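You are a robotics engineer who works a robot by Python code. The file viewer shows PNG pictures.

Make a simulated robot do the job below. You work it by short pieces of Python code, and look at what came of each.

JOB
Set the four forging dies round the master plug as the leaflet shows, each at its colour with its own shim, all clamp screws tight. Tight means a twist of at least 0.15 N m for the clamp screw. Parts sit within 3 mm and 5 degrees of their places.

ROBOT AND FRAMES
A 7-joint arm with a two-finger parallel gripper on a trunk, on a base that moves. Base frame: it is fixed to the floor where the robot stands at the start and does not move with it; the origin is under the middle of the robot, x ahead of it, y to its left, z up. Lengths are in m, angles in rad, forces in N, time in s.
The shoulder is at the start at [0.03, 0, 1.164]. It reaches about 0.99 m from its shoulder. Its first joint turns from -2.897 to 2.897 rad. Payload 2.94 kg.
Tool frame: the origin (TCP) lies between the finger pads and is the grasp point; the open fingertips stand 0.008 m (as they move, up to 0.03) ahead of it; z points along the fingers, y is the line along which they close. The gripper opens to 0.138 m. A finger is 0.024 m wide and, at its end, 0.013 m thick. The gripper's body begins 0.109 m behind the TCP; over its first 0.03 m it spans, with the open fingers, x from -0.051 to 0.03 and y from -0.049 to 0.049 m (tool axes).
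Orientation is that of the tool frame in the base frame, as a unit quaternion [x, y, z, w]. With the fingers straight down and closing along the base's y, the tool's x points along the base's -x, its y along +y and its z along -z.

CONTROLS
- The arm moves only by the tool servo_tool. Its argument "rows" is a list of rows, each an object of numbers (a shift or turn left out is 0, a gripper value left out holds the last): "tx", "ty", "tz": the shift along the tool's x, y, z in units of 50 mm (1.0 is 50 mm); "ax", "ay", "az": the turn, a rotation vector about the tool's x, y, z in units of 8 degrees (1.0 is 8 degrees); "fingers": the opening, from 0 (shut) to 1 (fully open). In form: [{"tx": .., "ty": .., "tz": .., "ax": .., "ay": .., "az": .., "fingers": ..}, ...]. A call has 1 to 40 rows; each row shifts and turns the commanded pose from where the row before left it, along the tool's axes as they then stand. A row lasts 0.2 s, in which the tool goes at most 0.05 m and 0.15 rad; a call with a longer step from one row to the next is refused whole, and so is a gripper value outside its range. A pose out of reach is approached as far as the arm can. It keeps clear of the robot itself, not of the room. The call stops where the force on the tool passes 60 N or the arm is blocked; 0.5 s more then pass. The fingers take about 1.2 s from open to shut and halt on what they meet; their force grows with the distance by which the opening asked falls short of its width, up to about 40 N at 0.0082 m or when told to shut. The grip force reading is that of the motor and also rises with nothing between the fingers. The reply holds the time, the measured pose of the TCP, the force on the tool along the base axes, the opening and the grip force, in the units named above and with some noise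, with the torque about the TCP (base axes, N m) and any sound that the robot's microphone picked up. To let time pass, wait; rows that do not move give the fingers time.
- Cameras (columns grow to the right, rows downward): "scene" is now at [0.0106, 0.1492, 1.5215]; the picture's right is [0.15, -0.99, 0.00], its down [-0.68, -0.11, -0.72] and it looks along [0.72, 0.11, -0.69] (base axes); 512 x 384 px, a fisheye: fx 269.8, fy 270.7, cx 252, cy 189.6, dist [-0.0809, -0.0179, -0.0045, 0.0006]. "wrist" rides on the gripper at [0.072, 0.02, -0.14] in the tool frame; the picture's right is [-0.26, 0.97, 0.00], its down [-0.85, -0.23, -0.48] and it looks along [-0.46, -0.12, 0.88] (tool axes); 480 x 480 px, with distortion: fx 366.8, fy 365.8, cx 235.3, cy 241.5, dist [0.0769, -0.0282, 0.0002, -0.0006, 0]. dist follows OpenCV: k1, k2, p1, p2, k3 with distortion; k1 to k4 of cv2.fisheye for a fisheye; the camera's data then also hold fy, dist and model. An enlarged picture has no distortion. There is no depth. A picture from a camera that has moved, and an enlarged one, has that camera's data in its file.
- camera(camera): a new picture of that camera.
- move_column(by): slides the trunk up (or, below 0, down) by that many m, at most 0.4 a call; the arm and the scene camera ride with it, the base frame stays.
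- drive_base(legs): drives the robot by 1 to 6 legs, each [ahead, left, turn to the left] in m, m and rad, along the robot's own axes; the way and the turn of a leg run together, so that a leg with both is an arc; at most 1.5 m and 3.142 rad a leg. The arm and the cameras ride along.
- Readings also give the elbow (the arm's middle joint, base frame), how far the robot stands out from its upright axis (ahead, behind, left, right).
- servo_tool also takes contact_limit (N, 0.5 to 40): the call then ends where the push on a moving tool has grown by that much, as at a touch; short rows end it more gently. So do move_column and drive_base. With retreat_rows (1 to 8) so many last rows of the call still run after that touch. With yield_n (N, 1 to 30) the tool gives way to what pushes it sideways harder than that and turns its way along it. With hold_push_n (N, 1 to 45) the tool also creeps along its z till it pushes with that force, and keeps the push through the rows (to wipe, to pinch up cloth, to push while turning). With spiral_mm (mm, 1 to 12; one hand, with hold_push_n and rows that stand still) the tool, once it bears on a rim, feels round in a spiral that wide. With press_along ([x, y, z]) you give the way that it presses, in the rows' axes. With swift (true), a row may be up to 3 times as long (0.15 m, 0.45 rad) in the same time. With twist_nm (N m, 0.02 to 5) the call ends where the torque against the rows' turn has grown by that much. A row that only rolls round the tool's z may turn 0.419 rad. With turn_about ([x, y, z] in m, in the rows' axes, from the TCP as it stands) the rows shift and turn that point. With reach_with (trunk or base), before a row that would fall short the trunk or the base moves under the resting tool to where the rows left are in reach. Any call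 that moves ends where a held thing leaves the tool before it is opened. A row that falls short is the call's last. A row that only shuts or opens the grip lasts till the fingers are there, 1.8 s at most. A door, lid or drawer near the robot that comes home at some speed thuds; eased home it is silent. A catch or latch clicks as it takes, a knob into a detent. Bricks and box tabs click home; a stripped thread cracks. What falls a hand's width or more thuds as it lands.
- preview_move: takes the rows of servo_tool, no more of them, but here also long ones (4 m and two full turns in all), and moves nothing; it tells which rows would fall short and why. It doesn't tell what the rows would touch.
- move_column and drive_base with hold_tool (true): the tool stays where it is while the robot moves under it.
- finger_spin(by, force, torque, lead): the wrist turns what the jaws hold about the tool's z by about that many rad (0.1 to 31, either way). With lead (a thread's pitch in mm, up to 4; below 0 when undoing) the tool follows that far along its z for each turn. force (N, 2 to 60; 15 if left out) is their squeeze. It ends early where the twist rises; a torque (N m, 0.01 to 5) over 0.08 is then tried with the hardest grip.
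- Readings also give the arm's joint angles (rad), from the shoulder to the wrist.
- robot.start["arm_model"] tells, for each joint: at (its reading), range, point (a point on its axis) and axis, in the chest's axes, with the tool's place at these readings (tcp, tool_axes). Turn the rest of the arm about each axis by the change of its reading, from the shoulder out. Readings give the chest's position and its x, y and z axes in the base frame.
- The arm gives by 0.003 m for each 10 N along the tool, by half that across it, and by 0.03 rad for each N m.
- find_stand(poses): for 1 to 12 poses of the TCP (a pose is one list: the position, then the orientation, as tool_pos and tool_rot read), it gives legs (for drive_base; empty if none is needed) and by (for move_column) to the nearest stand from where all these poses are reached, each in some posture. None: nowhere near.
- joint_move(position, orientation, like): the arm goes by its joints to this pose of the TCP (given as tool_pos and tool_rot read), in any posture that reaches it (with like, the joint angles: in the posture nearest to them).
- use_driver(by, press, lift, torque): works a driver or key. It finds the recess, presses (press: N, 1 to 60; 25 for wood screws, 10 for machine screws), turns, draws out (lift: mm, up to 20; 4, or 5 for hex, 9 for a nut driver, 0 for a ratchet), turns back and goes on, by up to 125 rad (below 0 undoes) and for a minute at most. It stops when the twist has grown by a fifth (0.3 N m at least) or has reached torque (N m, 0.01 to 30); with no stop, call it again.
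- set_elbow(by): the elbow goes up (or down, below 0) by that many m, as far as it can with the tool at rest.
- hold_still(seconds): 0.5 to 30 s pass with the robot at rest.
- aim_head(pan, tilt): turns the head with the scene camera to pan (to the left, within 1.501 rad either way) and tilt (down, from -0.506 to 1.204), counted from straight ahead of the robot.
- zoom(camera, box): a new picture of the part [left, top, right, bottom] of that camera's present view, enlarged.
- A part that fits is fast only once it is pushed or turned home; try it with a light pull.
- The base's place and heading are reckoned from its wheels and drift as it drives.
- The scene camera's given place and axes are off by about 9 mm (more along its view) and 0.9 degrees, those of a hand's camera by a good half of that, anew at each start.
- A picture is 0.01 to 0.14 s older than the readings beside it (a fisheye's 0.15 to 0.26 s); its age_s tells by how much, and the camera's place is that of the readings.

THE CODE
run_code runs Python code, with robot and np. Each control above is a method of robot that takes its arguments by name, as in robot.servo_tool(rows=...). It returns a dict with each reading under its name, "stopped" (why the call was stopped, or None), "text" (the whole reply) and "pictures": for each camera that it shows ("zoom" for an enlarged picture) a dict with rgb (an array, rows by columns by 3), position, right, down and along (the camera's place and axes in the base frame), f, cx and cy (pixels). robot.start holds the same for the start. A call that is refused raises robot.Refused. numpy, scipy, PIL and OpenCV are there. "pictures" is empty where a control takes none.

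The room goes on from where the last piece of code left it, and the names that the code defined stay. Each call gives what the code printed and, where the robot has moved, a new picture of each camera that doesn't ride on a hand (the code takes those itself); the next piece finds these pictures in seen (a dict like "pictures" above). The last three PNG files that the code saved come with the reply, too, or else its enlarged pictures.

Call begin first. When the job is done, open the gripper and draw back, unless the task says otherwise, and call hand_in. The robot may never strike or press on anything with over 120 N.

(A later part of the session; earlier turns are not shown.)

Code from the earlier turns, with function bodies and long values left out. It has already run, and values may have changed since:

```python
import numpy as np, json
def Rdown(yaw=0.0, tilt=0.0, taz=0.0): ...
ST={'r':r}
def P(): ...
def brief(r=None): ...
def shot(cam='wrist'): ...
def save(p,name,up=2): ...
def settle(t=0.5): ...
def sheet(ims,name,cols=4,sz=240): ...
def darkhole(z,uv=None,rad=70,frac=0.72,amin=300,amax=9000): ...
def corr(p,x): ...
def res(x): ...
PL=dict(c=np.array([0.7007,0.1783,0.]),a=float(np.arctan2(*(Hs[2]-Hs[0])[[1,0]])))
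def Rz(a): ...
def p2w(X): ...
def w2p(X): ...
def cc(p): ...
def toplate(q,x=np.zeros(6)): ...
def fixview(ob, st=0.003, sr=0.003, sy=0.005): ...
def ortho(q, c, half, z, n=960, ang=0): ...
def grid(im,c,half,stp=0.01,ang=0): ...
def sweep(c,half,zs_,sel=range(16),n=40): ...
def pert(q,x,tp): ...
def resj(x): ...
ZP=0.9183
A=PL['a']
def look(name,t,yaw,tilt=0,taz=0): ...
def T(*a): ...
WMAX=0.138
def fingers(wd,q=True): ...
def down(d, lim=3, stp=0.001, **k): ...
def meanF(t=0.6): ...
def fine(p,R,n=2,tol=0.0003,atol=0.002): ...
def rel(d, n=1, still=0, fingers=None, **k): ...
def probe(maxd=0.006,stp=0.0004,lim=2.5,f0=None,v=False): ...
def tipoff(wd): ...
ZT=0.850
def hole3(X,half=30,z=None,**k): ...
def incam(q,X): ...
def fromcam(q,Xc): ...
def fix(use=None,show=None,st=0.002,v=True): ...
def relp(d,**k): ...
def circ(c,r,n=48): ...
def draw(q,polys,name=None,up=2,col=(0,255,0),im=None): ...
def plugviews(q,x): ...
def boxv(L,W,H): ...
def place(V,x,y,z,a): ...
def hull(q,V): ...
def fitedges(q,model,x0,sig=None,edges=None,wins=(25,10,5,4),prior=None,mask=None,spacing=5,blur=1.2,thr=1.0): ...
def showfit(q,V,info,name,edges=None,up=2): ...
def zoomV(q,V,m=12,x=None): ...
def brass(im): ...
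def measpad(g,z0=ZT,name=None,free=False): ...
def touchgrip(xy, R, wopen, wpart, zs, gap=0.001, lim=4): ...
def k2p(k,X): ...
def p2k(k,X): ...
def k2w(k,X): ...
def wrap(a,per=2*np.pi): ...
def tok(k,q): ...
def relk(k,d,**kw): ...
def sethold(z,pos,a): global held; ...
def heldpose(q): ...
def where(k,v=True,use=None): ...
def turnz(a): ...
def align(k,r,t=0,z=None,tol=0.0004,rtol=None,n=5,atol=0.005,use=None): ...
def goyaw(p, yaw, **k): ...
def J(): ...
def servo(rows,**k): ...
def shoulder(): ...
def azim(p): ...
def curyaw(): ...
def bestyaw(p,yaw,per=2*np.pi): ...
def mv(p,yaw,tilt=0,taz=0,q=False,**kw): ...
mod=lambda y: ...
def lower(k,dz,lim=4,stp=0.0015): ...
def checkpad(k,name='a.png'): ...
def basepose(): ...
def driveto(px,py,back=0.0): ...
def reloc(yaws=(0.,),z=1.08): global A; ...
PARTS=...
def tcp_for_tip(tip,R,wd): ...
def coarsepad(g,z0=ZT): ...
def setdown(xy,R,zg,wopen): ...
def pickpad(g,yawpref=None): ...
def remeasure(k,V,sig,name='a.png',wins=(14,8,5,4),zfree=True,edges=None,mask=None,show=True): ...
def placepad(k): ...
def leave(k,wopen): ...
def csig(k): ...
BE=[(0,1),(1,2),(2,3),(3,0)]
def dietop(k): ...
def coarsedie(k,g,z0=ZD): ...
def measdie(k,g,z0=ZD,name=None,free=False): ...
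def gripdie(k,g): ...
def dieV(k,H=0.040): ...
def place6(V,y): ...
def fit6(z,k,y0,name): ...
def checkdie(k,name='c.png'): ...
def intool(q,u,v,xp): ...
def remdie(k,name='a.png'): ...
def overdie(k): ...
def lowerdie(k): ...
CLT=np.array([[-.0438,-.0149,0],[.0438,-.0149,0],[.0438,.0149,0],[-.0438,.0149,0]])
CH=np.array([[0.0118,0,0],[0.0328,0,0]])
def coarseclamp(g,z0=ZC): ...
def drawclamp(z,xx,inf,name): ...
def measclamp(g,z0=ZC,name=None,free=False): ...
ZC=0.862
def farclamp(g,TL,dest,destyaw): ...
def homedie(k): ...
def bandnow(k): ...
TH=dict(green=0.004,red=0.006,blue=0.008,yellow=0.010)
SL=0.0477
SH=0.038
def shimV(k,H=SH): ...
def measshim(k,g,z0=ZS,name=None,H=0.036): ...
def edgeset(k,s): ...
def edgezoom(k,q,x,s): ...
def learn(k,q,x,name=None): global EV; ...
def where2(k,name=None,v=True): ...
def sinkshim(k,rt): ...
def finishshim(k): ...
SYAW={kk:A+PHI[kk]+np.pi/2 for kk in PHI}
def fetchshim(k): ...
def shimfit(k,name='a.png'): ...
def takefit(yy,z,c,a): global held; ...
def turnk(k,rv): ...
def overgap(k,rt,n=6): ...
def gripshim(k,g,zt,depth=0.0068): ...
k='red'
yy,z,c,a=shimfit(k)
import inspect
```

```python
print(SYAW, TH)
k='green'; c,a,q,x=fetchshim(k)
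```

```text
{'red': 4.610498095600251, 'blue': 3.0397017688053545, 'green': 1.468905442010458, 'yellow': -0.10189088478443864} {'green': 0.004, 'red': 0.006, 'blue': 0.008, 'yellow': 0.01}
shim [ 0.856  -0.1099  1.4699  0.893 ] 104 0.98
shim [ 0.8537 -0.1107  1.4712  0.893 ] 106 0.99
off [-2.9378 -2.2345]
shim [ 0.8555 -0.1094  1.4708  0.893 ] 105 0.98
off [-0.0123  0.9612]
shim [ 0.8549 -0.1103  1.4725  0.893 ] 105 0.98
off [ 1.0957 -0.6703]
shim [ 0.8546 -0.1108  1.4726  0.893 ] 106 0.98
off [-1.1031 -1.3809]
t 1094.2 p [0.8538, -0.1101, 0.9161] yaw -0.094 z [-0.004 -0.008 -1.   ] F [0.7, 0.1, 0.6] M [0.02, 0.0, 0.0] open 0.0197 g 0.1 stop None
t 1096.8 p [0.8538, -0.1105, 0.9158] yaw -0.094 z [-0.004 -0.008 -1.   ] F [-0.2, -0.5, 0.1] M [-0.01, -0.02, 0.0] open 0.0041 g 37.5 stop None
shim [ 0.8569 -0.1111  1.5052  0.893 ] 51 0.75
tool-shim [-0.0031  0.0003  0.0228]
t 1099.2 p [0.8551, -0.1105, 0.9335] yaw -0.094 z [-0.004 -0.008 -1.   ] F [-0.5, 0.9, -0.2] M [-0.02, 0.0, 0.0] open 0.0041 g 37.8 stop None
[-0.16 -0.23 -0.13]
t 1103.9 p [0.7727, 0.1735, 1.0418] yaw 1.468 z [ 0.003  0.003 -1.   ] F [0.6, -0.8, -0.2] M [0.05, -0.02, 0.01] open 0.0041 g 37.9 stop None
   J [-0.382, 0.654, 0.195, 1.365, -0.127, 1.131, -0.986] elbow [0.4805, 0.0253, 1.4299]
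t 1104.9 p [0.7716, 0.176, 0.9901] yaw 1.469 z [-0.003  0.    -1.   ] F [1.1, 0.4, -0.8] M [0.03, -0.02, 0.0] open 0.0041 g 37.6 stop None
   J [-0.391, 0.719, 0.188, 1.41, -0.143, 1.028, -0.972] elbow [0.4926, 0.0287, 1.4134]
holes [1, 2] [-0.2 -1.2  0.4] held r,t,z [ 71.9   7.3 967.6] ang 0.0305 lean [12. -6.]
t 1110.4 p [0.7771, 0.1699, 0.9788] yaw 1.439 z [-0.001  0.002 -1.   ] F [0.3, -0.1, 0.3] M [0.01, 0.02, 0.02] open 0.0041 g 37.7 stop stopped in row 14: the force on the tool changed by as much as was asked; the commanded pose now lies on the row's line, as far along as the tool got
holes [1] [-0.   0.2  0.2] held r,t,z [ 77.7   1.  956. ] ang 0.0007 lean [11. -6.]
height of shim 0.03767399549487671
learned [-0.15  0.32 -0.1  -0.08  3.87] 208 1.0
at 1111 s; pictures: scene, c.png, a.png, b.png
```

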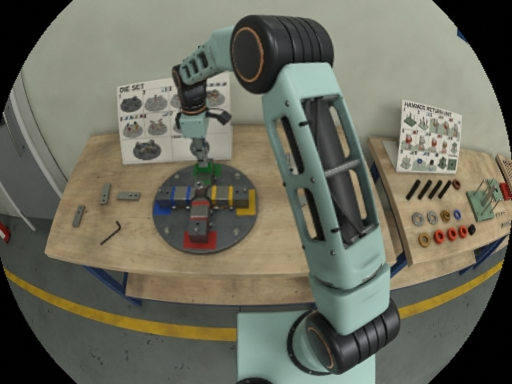

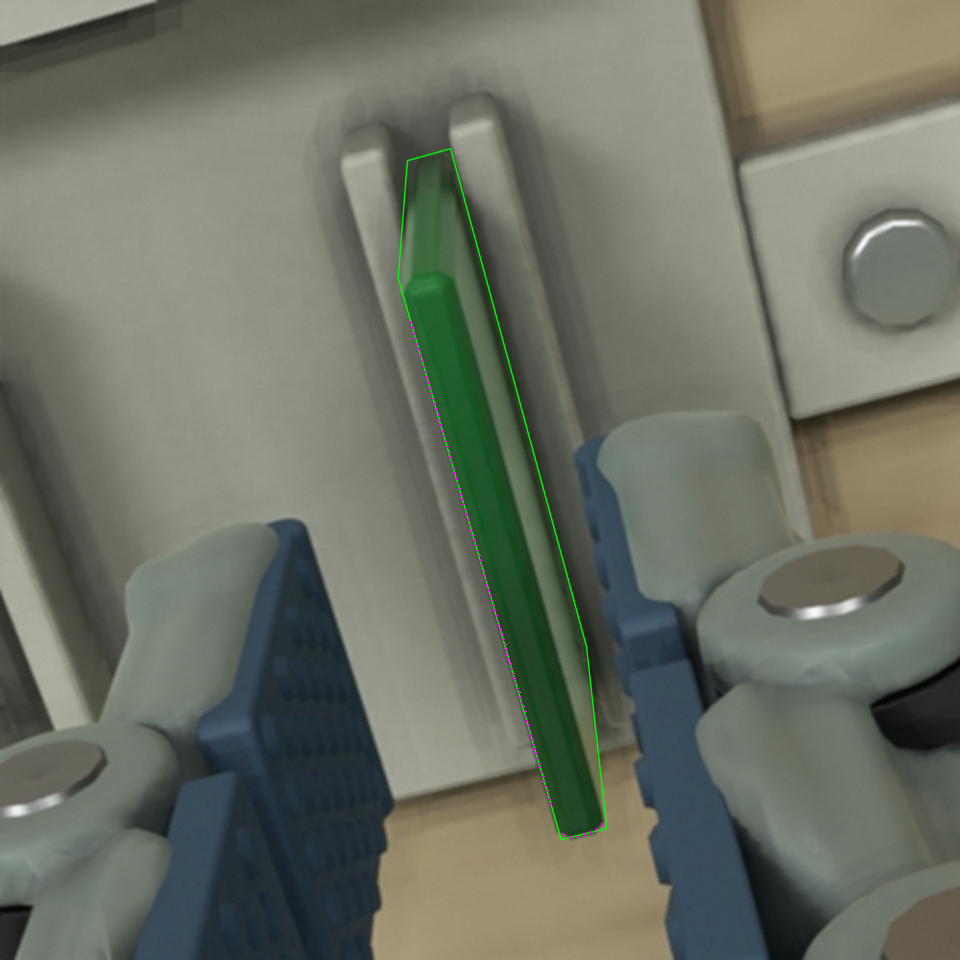

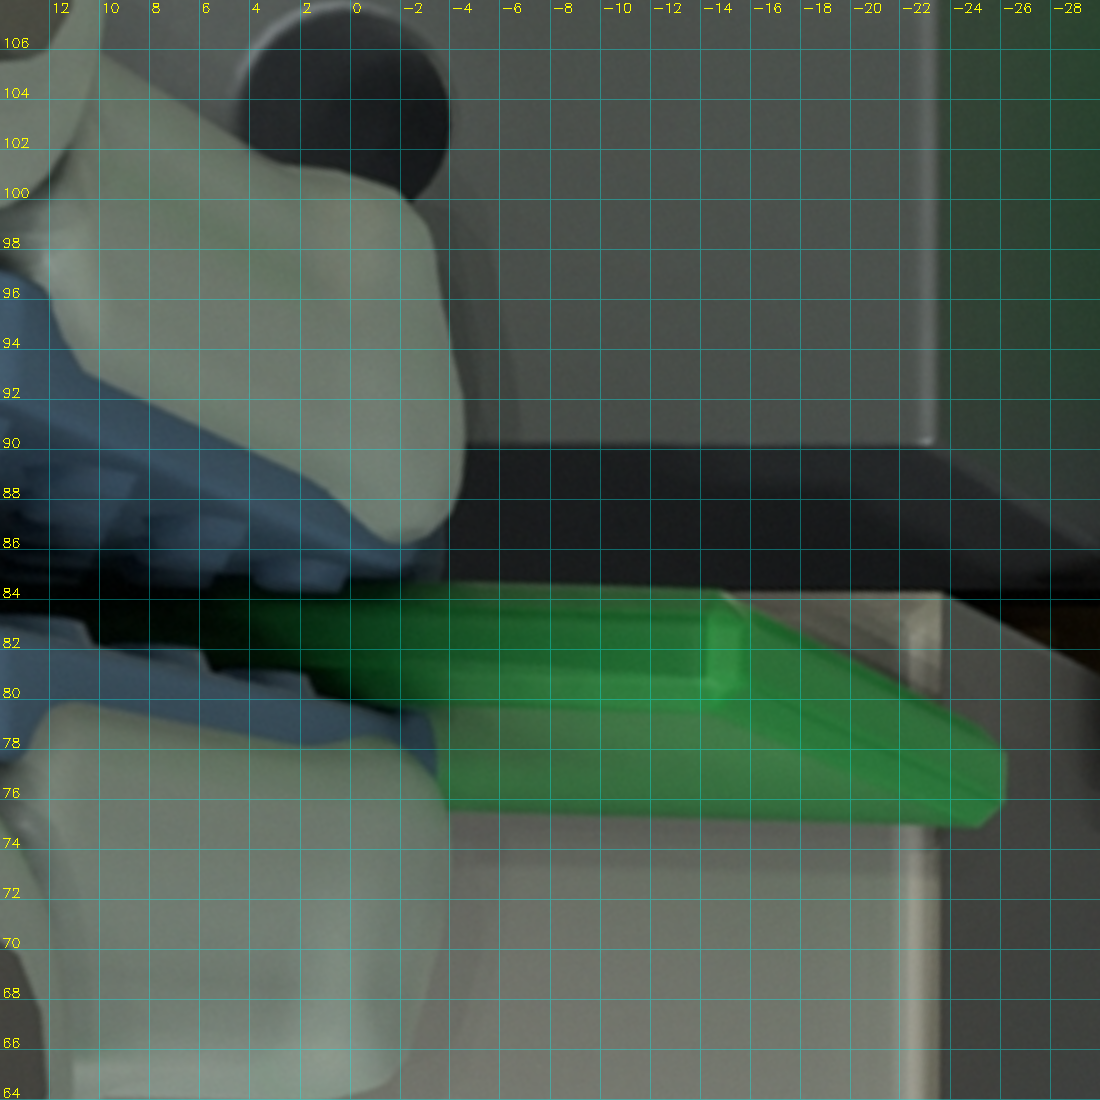

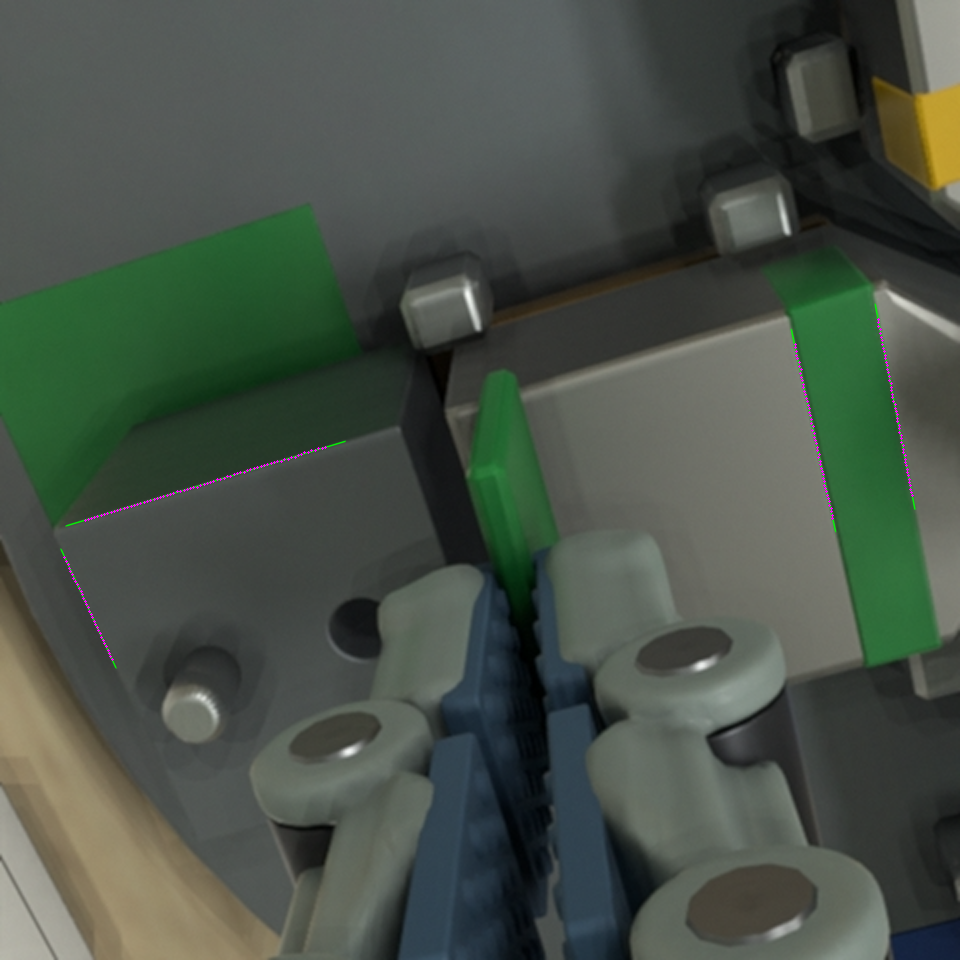

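```python
print(SL,SH)
sethold(q,[c[0],-0.0262+SL/2,ZP+SH],a-0.032); rel([0,0,0.004]); turnz(0.03); yy,z,c,a=shimfit(k,'b.png'); print(c,a)
```

```text
0.0477 0.038
edges [-0.6 -0.6 -0.8] 208 1.0 top [ 77.9  -2.7 960.7] bottom [ 77.8  -2.6 922.7] ang -0.0042
shim top r,t [78.58 -2.79] lean 0.0239 foot r 77.67 214 0.98
[ 0.0779 -0.0027  0.9607] -0.004196514153061548
at 1112 s; pictures: scene, b.png
```

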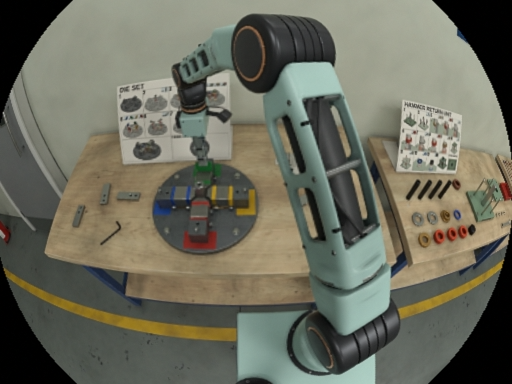

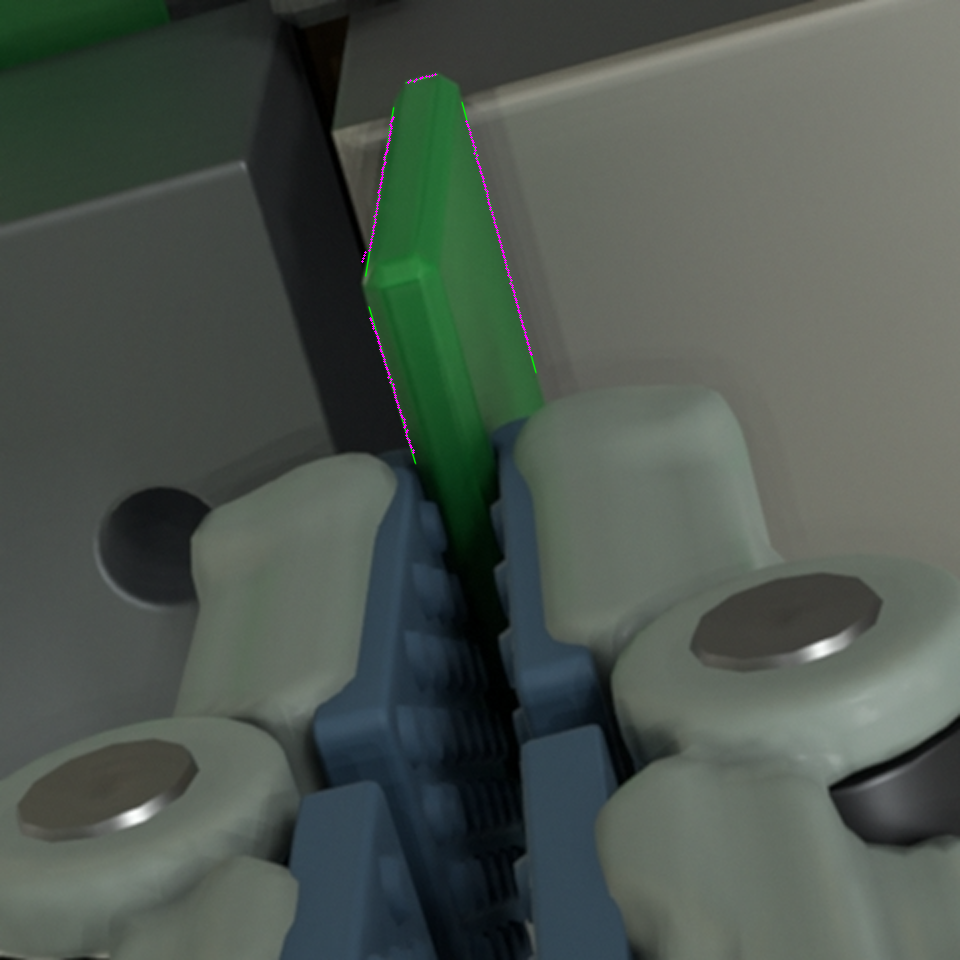

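```python
takefit(yy,z,c,a); turnk(k,[0,-yy[2],0]); yy,z,c,a=shimfit(k); takefit(yy,z,c,a)
rt=0.0871
if overgap(k,rt) and sinkshim(k,rt): print('down')
```

```text
edges [ 1.6 -1.5 -0.9] 209 1.0 top [ 78.9  -3.3 959.4] bottom [ 79.   -3.4 921.4] ang -0.0042
shim top r,t [78.95 -3.46] lean -0.0015 foot r 79.00 213 1.0
edges [ 1.6 -1.5 -0.6] 208 1.0 top [ 78.9  -3.4 959.5] bottom [ 79.   -3.4 921.5] ang -0.0045
edges [-0.2 -1.6 -0.5] 211 1.0 top [ 86.2   0.  959.5] bottom [ 86.3   0.1 921.5] ang -0.0045
edges [ 1.2 -0.2  1.2] 209 1.0 top [ 87.4  -0.1 959.9] bottom [ 87.4  -0.  921.9] ang -0.0060
edges [ 1.2 -0.2  0.9] 209 1.0 top [ 87.4  -0.1 959.9] bottom [ 87.4   0.  921.9] ang -0.0056
edges [ 1.1 -0.8  3.1] 210 1.0 top [ 86.5   0.4 960.2] bottom [ 86.6   0.4 922.2] ang -0.0060
edges [0.2 0.3 0.2] 209 1.0 top [ 86.6   0.4 959.7] bottom [ 86.6   0.5 921.7] ang 0.0032
at 1120 s; pictures: scene, a.png
```

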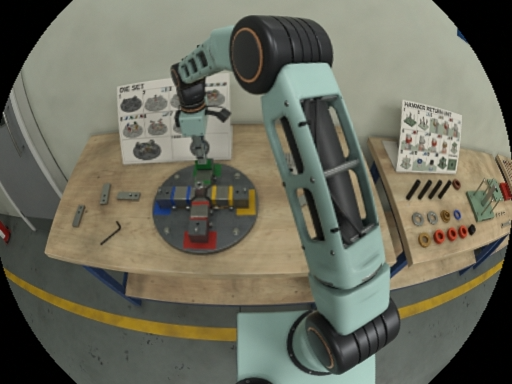

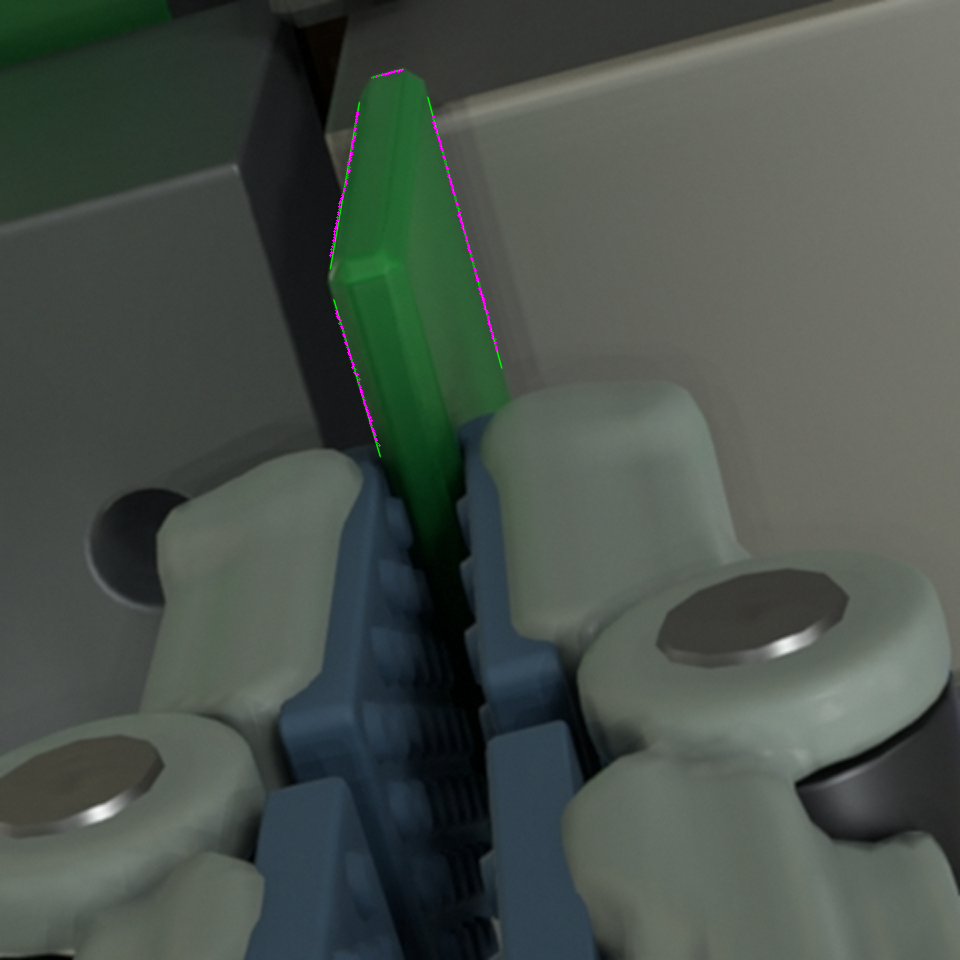

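```python
if overgap(k,rt,n=8) and sinkshim(k,rt): print('down')
```

```text
edges [ 0.4 -1.   0.6] 209 1.0 top [ 87.7  -0.5 960.5] bottom [ 87.7  -0.4 922.5] ang 0.0032
edges [ 0.4 -1.   0.5] 209 1.0 top [ 87.7  -0.5 960.5] bottom [ 87.7  -0.4 922.5] ang 0.0033
edges [ 0.1 -0.9  0. ] 211 1.0 top [ 86.8   0.5 960.5] bottom [ 86.7   0.5 922.5] ang 0.0031
edges [ 0.1 -1.   0.1] 211 1.0 top [ 86.8   0.6 960.4] bottom [ 86.7   0.6 922.4] ang 0.0031
edges [ 0.1 -1.   0.3] 211 1.0 top [ 86.8   0.6 960.4] bottom [ 86.7   0.6 922.4] ang 0.0029
edges [ 0.3 -0.2 -0.3] 209 0.85 top [ 86.6  -0.  958.5] bottom [ 86.5  -0.  920.5] ang 0.0043
edges [0.8 0.1 0.6] 209 1.0 top [ 87.8  -0.5 959.9] bottom [ 87.8  -0.4 921.9] ang 0.0037
edges [0.8 0.1 1.1] 209 1.0 top [ 87.8  -0.5 960. ] bottom [ 87.8  -0.4 922. ] ang 0.0032
at 1127 s; pictures: scene, 2238_zoom.png, 2242_zoom.png, 2246_zoom.png
```

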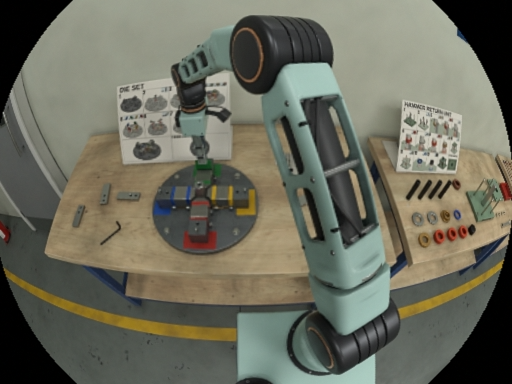

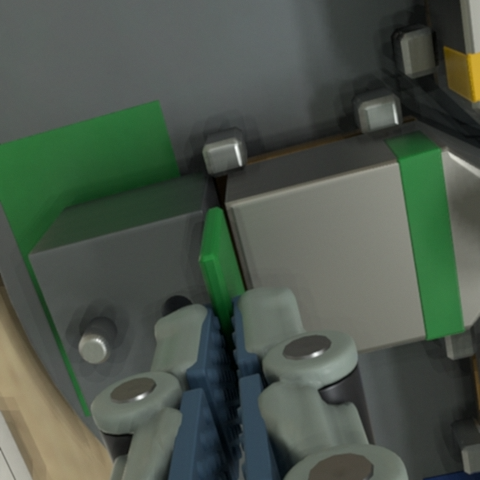

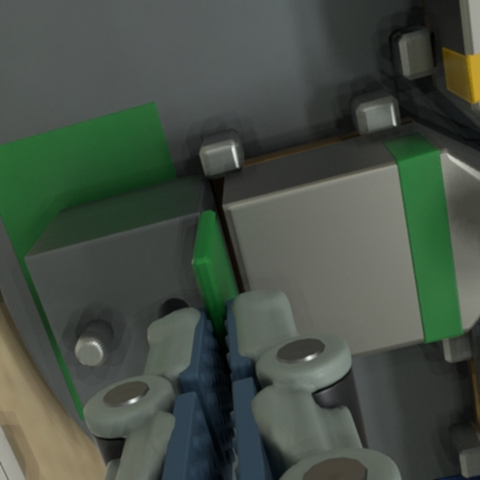

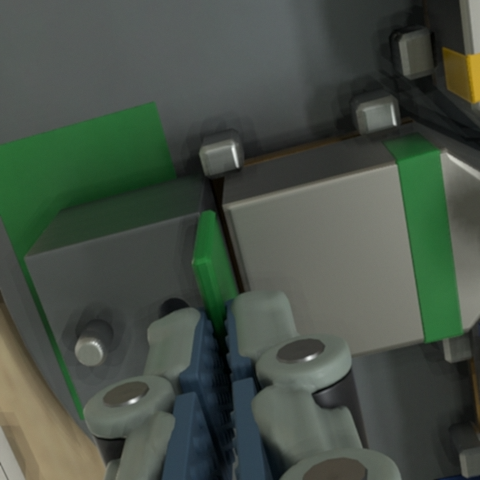

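```python
ok=sinkshim(k,rt); print(ok)
```

```text
edges [ 0.6 -2.1 -1.1] 211 1.0 top [ 86.8   0.8 959. ] bottom [ 86.8   0.8 921. ] ang 0.0047
edges [-0.  -0.5 -0.3] 209 1.0 top [ 87.5  -0.5 948.8] bottom [ 87.5  -0.5 910.8] ang 0.0050
edges [-1.2  0.7 -0.7] 208 1.0 top [ 87.1   0.4 933.1] bottom [ 87.    0.6 895.1] ang 0.0043
[-0.06  0.51  0.  ]
edges [ 1.2 -0.2 -1.7] 208 1.0 top [ 87.   -0.4 932.4] bottom [ 87.1  -0.3 894.4] ang 0.0047
edges [ 1.2 -0.2 -1.9] 208 1.0 top [ 87.   -0.3 932.3] bottom [ 87.   -0.3 894.3] ang 0.0051
  touch; F [-0.2, 0.1, -0.4] M [-0.03, 0.03, 0.01]
edges [ 0.2 -0.3 -0.5] 209 1.0 top [ 87.7   0.  922.9] bottom [ 87.7   0.1 884.9] ang 0.0057
[0.06 0.45 1.16]
t 1141.4 p [0.7863, 0.1725, 0.9453] yaw 1.475 z [ 0.023 -0.001 -1.   ] F [-0.2, -0.5, 0.9] M [-0.04, 0.0, -0.03] open 0.0041 g 37.8 stop None
True
at 1141 s; pictures: scene, a.png
```

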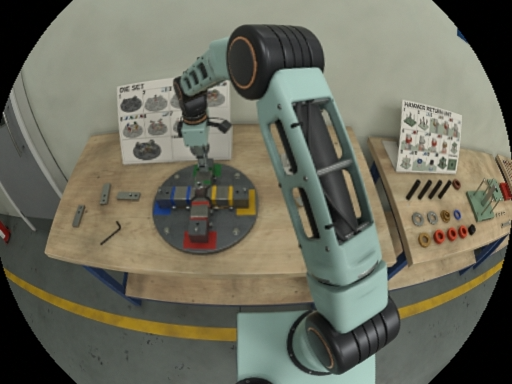

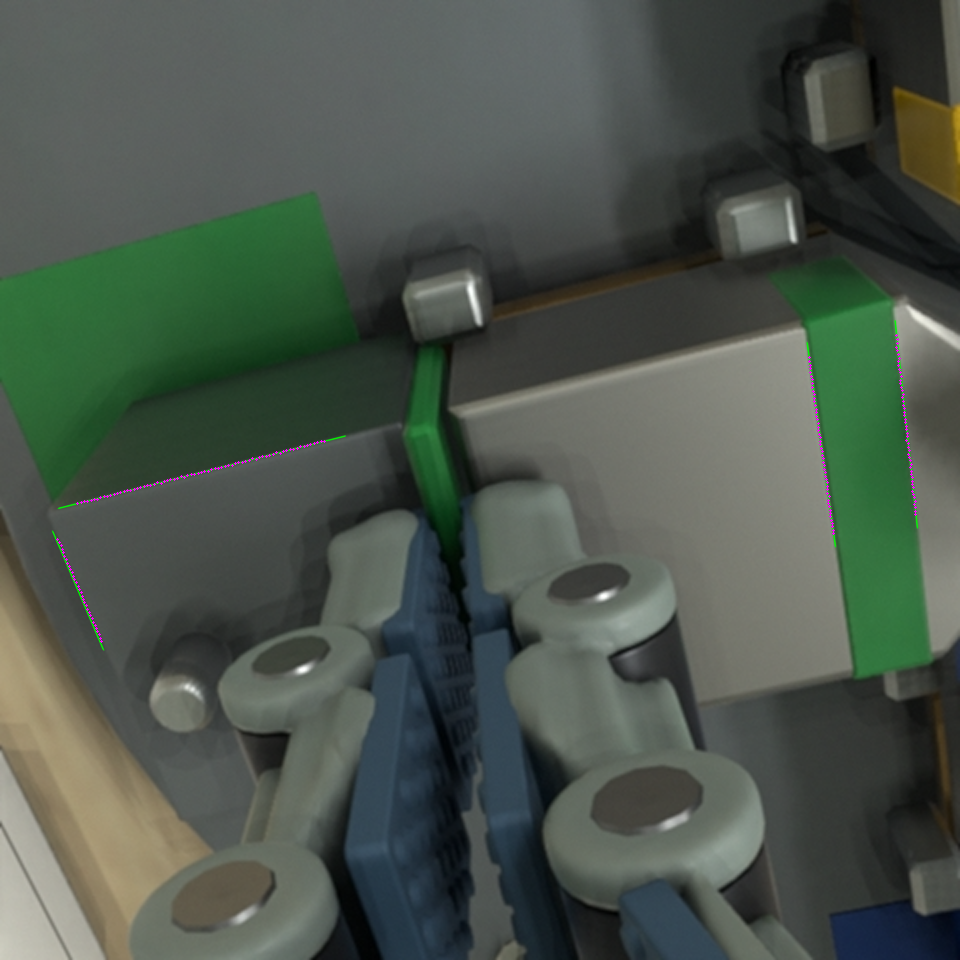

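```python
finishshim(k)
```

```text
[]
fix [2] [-0.8  0.8  0.1  0.2  0.2  0.3] res 0.0
[ 0.0662 -0.0683  1.1359]
at 1147 s; pictures: scene, b.png, c.png
```

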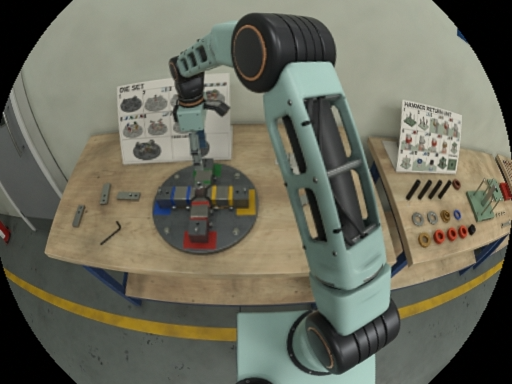

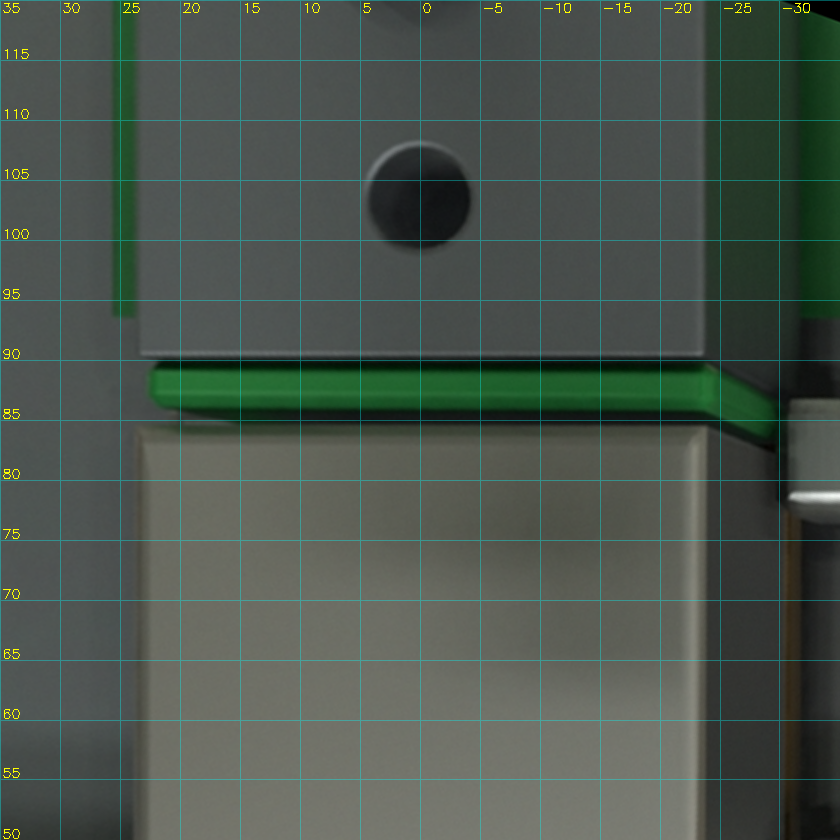

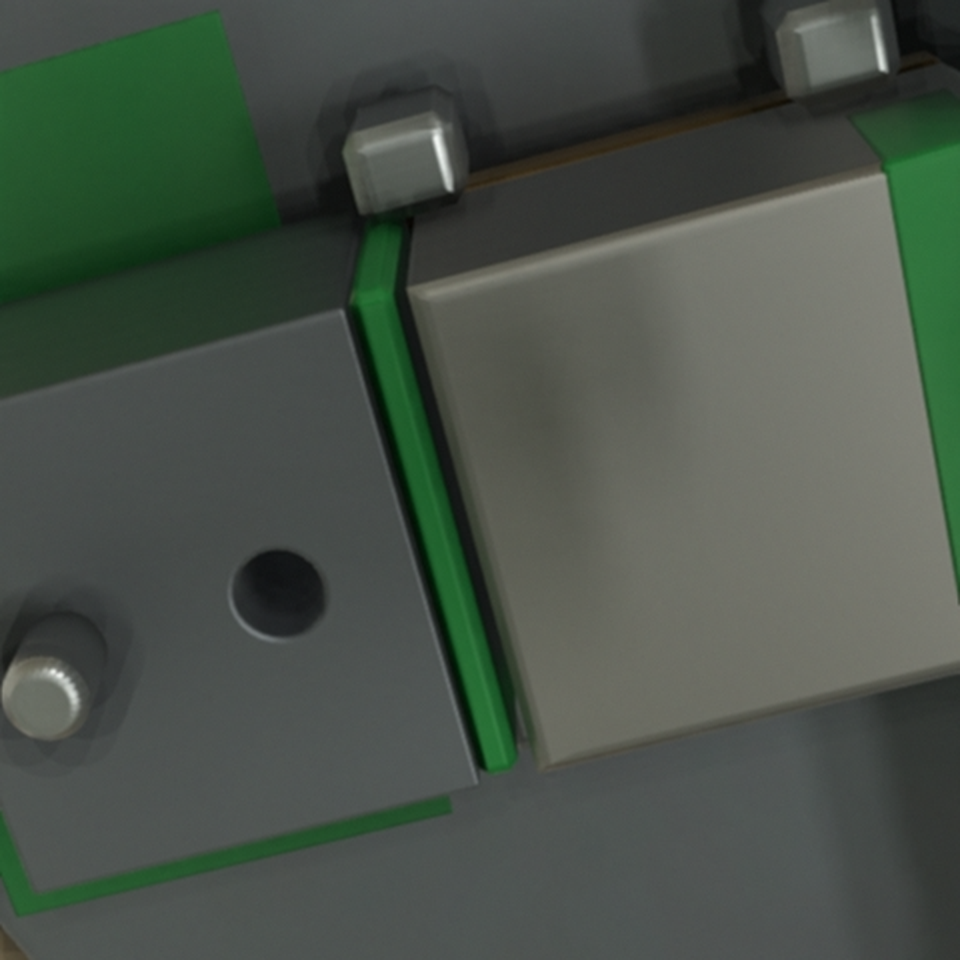

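```python
mv([P()[0],P()[1],1.08],curyaw(),q=True)
b,h=basepose(); print(b,h,w2p(b))
mv(p2w([-0.02,-0.20,1.12]),A,fingers=0.6)
r=driveto(-0.458,-0.05,back=0.05)
reloc((0.3,1.5)); print(PL)
```

```text
[ 0.2109 -0.0483  0.    ] -0.11 [-0.4628 -0.2796  0.    ]
t 1150.9 p [0.6592, -0.013, 1.1182] yaw -0.102 z [-0.002 -0.004 -1.   ] F [0.4, 0.7, 0.5] M [-0.05, 0.04, 0.03] open 0.0824 g 0.0 stop None
   J [-0.291, 0.161, -0.103, 1.869, 0.014, 1.117, 0.178] elbow [0.3336, -0.0359, 1.5162]
t 1154.8 p [0.6869, 0.2133, 1.1183] yaw -0.106 z [-0.004 -0.004 -1.   ] F [-0.6, 0.8, -1.0] M [0.0, 0.04, 0.01] open 0.0824 g 0.1 stop None
base in plate frame [-0.46   -0.0485  0.    ] -0.015109115215561367
fix [0, 1, 2, 3] [ 1.5  1.1  0.6  1.5 -0.6 -0.8] res 0.04
fix [0, 1, 2, 3] [-0.4  0.1 -0.2 -0.6 -0.4  1.1] res 0.02
[[ 0.698   0.1815 -0.1011 -0.0007]
 [ 0.6984  0.1815 -0.1022  0.0002]]
{'c': array([0.6982, 0.1815, 0.    ]), 'a': -0.10168853134462323}
at 1160 s; pictures: scene, 2304_zoom.png, 2305_zoom.png, 2306_zoom.png
```

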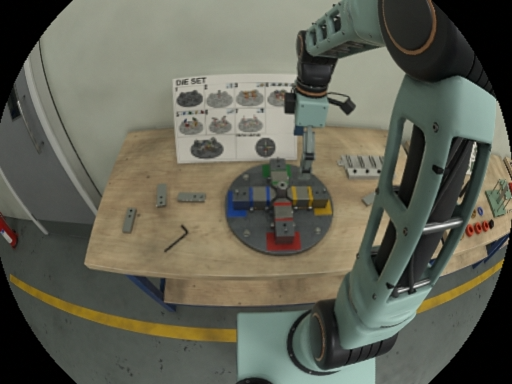

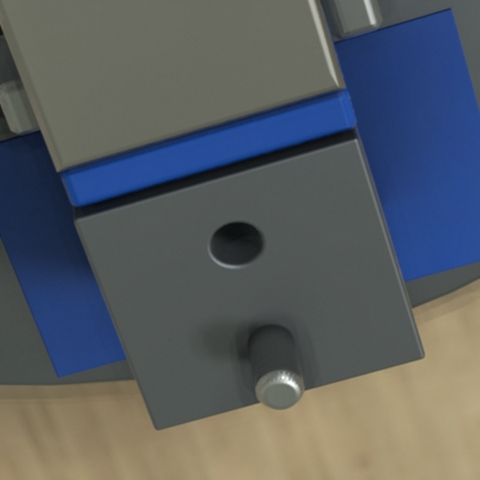

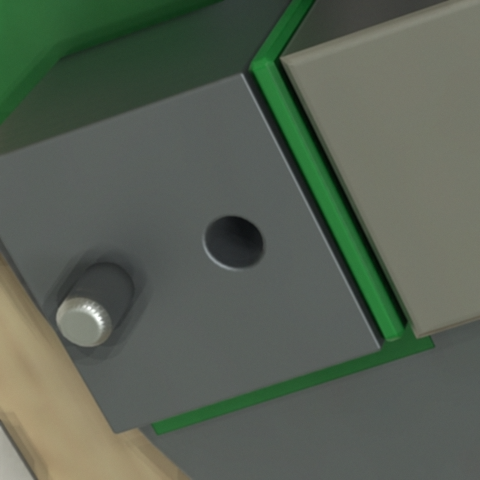

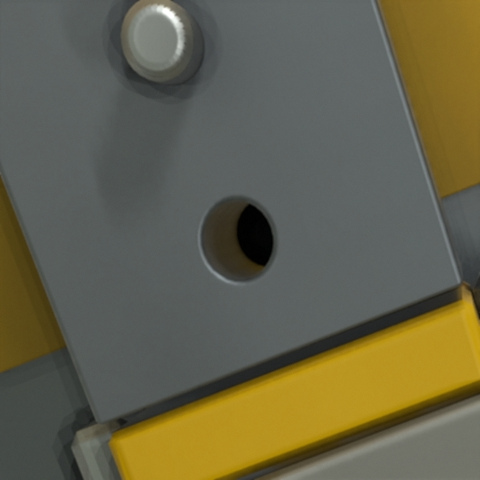

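```python
z=robot.zoom(camera='scene',box=[170,70,270,170])['pictures']['zoom']; save(z,'a.png',2)
p=shot(); save(p,'b.png',2)
q,x,u=fix()
save(grid(ortho(q,(0,0),0.15,ZP,1000),(0,0),0.15,0.02),'c.png',1)
print(PARTS); print(CLT,CH,BE)
```

```text
fix [0, 1, 2, 3] [-0.2  0.2 -0.1 -0.7 -0.2  0.5] res 0.02
{'pad4': (array([ 0.3164, -0.246 ]), 1.0172089887039595), 'pad1': (array([-0.0459,  0.5317]), 2.0572089887039593), 'pad2': (array([0.2148, 0.5025]), 0.7672089887039595), 'red': (array([-0.1751, -0.2486]), 0.0), 'green': (array([0.0932, 0.4823]), -1.2927910112960403), 'blue': (array([0.3503, 0.4296]), 1.5572089887039595), 'yellow': (array([ 0.2311, -0.1445]), -1.7927910112960403), 'c1': (array([-0.0506,  0.4713]), np.float64(-0.006183200768656111)), 'c2': (array([0.0449, 0.3753]), np.float64(3.3108792478775406)), 'c3': (array([0.0364, 0.2721]), -1.6127910112960404), 'c4': (array([ 0.022 , -0.3225]), np.float64(-1.0998530112378524)), 'key': (array([-0.1192,  0.2975]), 0.10720898870395947)}
[[-0.0438 -0.0149  0.    ]
 [ 0.0438 -0.0149  0.    ]
 [ 0.0438  0.0149  0.    ]
 [-0.0438  0.0149  0.    ]] [[0.0118 0.     0.    ]
 [0.0328 0.     0.    ]] [(0, 1), (1, 2), (2, 3), (3, 0)]
at 1160 s; pictures: a.png, b.png, c.png
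```

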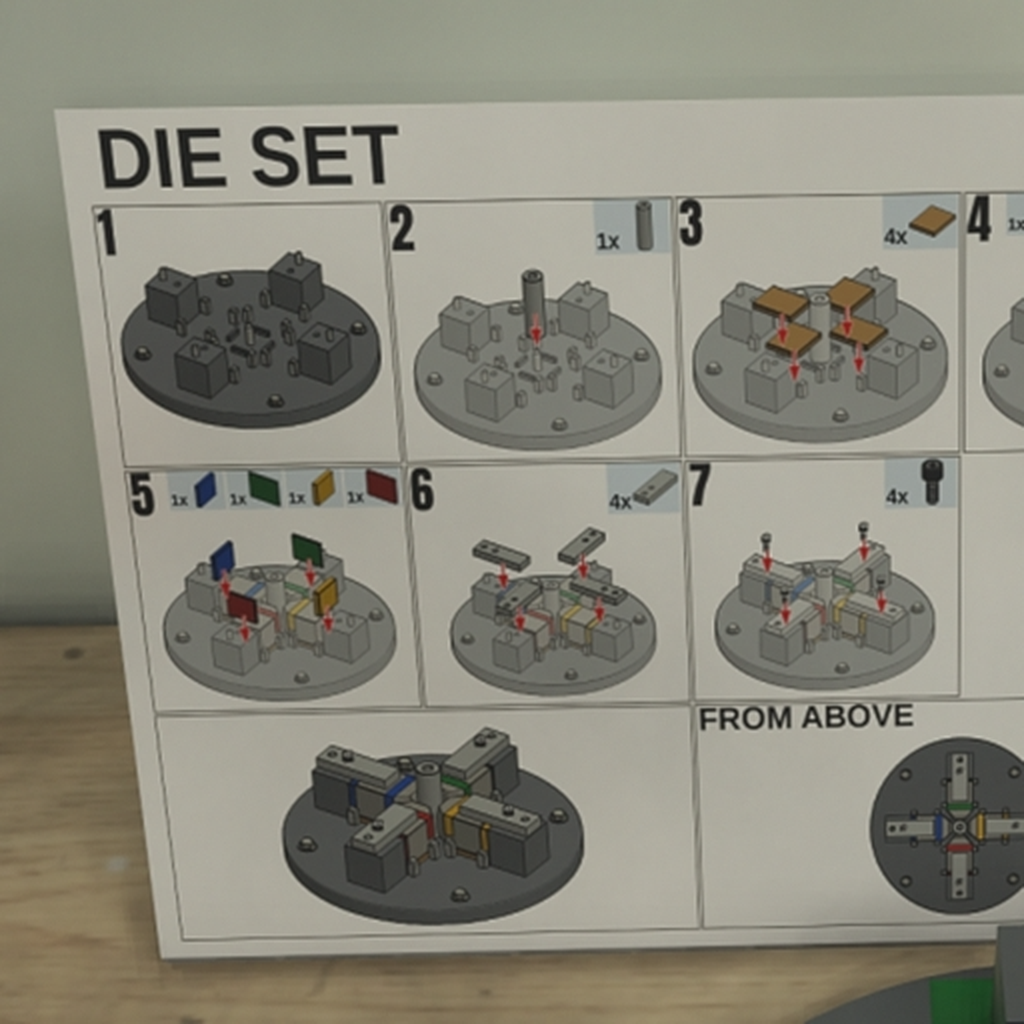

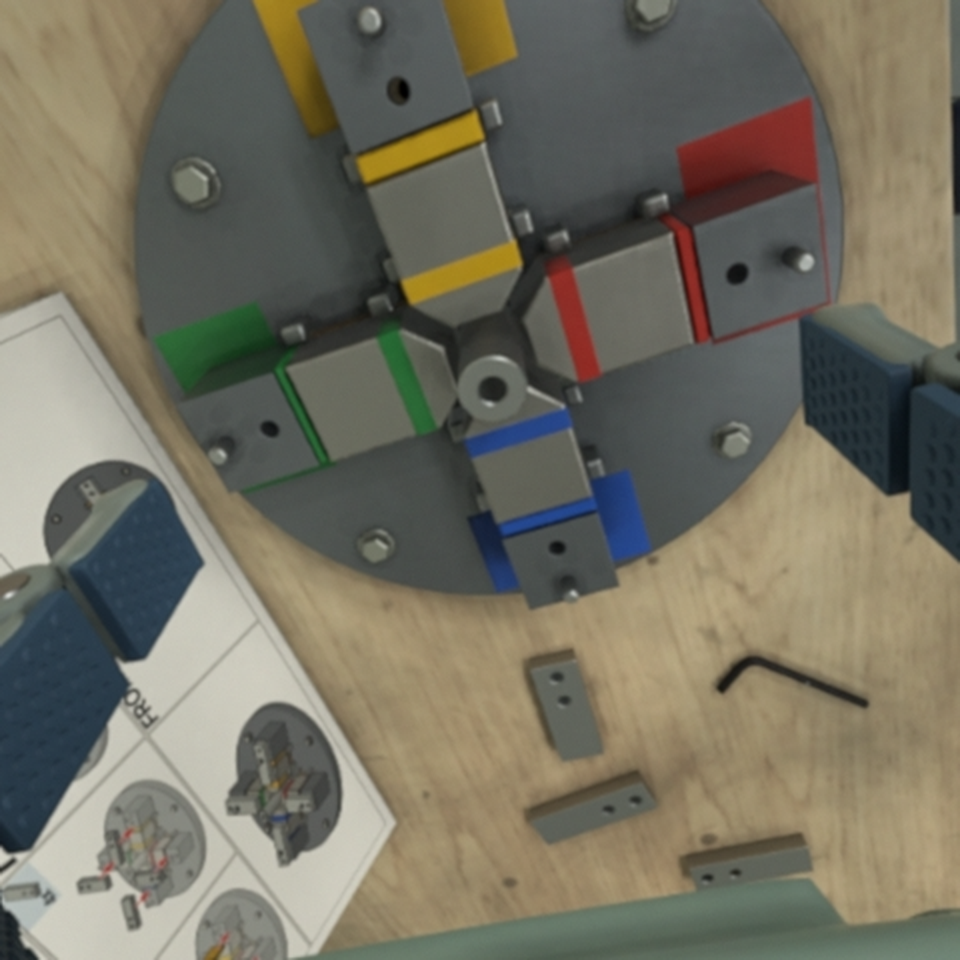

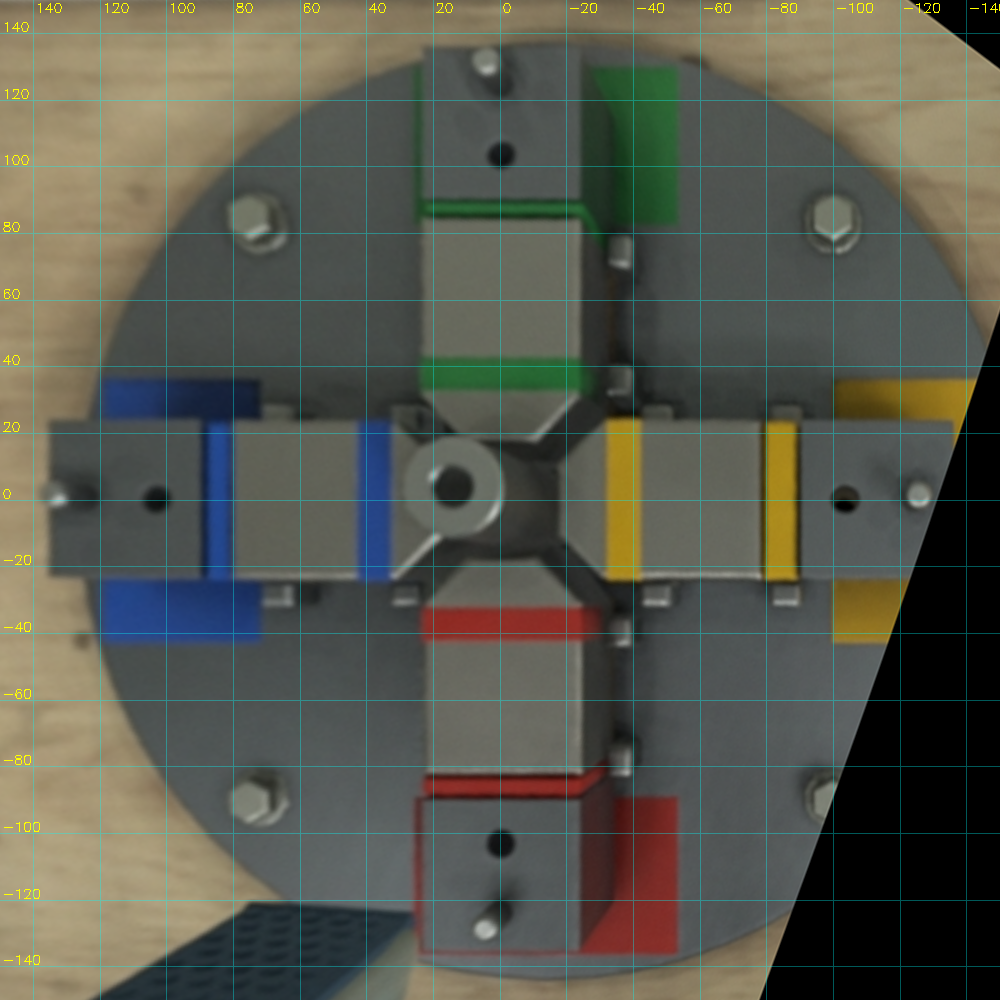

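```python
def overclamp(name,flip=False):
    xy,ang=PARTS[name]; c=p2w([xy[0],xy[1],0]); g=np.array([c[0],c[1],ang+A]); off=0 if flip else np.pi
    mv([P()[0],P()[1],max(P()[2],1.04)],curyaw(),q=True)
    mv([g[0],g[1],1.04],g[2]+off,fingers=0.06/WMAX,q=True); mv([g[0],g[1],0.96],g[2]+off,step=0.025,q=True); settle()
    g=coarseclamp(g); g,z=measclamp(g,name='a.png'); print('plate',w2p([g[0],g[1],0]))
    return g
g=overclamp('c3')
```

```text
coarse 760.1 448.6 88.7 31.1 1.423
clamp [ 0.76    0.4488 -1.7172  0.86  ] 325 0.77
plate [0.0343 0.2722 0.    ]
at 1164 s; pictures: scene, a.png
```

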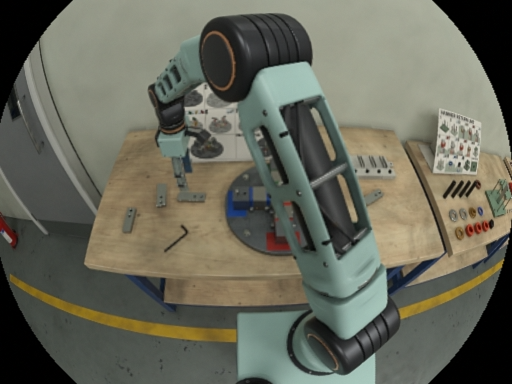

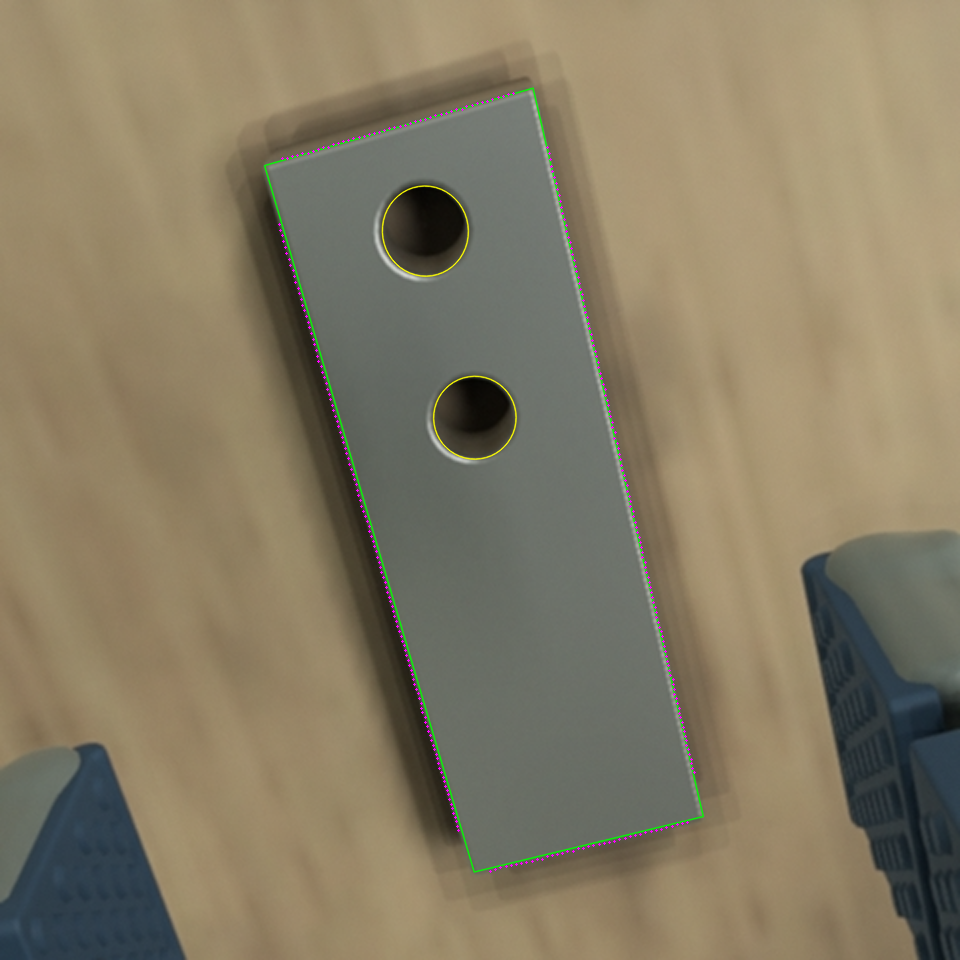

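```python
print(ZC); ZC=0.862
def gripclamp(g,flip=False):
    off=0 if flip else np.pi
    for i in range(2):
        mv([g[0],g[1],0.905],g[2]+off,fingers=0.046/WMAX,step=0.015,q=True); settle()
        g,z=measclamp(g,z0=ZC)
    R=Rdown(curyaw()+wrap(g[2]+off-curyaw(),2*np.pi))
    assert touchgrip(g[:2],R,0.046,0.030,ZT,gap=0.0012)
    fingers(0.034); fingers(0.0,q=False); settle()
    g,z=measclamp(g,z0=ZC,name='b.png'); sethold(z,[g[0],g[1],ZC],g[2]); print('tool-clamp',P()-[g[0],g[1],ZC])
    return g,z
g,z=gripclamp(g)
```

```text
0.862
clamp [ 0.7601  0.4488 -1.7173  0.862 ] 332 0.91
clamp [ 0.7598  0.449  -1.7168  0.862 ] 332 1.0
t 1171.4 p [0.7587, 0.4494, 0.881] yaw 1.421 z [-0.002 -0.004 -1.   ] F [0.4, 0.3, 1.3] M [0.01, -0.02, 0.01] open 0.0456 g 0.1 stop stopped in row 10: the force on the tool changed by as much as was asked; the commanded pose now lies on the row's line, as far along as the tool got
touch at 0.0009166666666666767
t 1173.2 p [0.7602, 0.4488, 0.8807] yaw 1.426 z [ 0.003 -0.003 -1.   ] F [1.2, 0.0, 0.7] M [0.03, -0.04, -0.01] open 0.0301 g 39.9 stop None
clamp [ 0.7587  0.4485 -1.7087  0.862 ] 335 0.78
tool-clamp [0.0013 0.0003 0.0187]
at 1174 s; pictures: scene, b.png
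```

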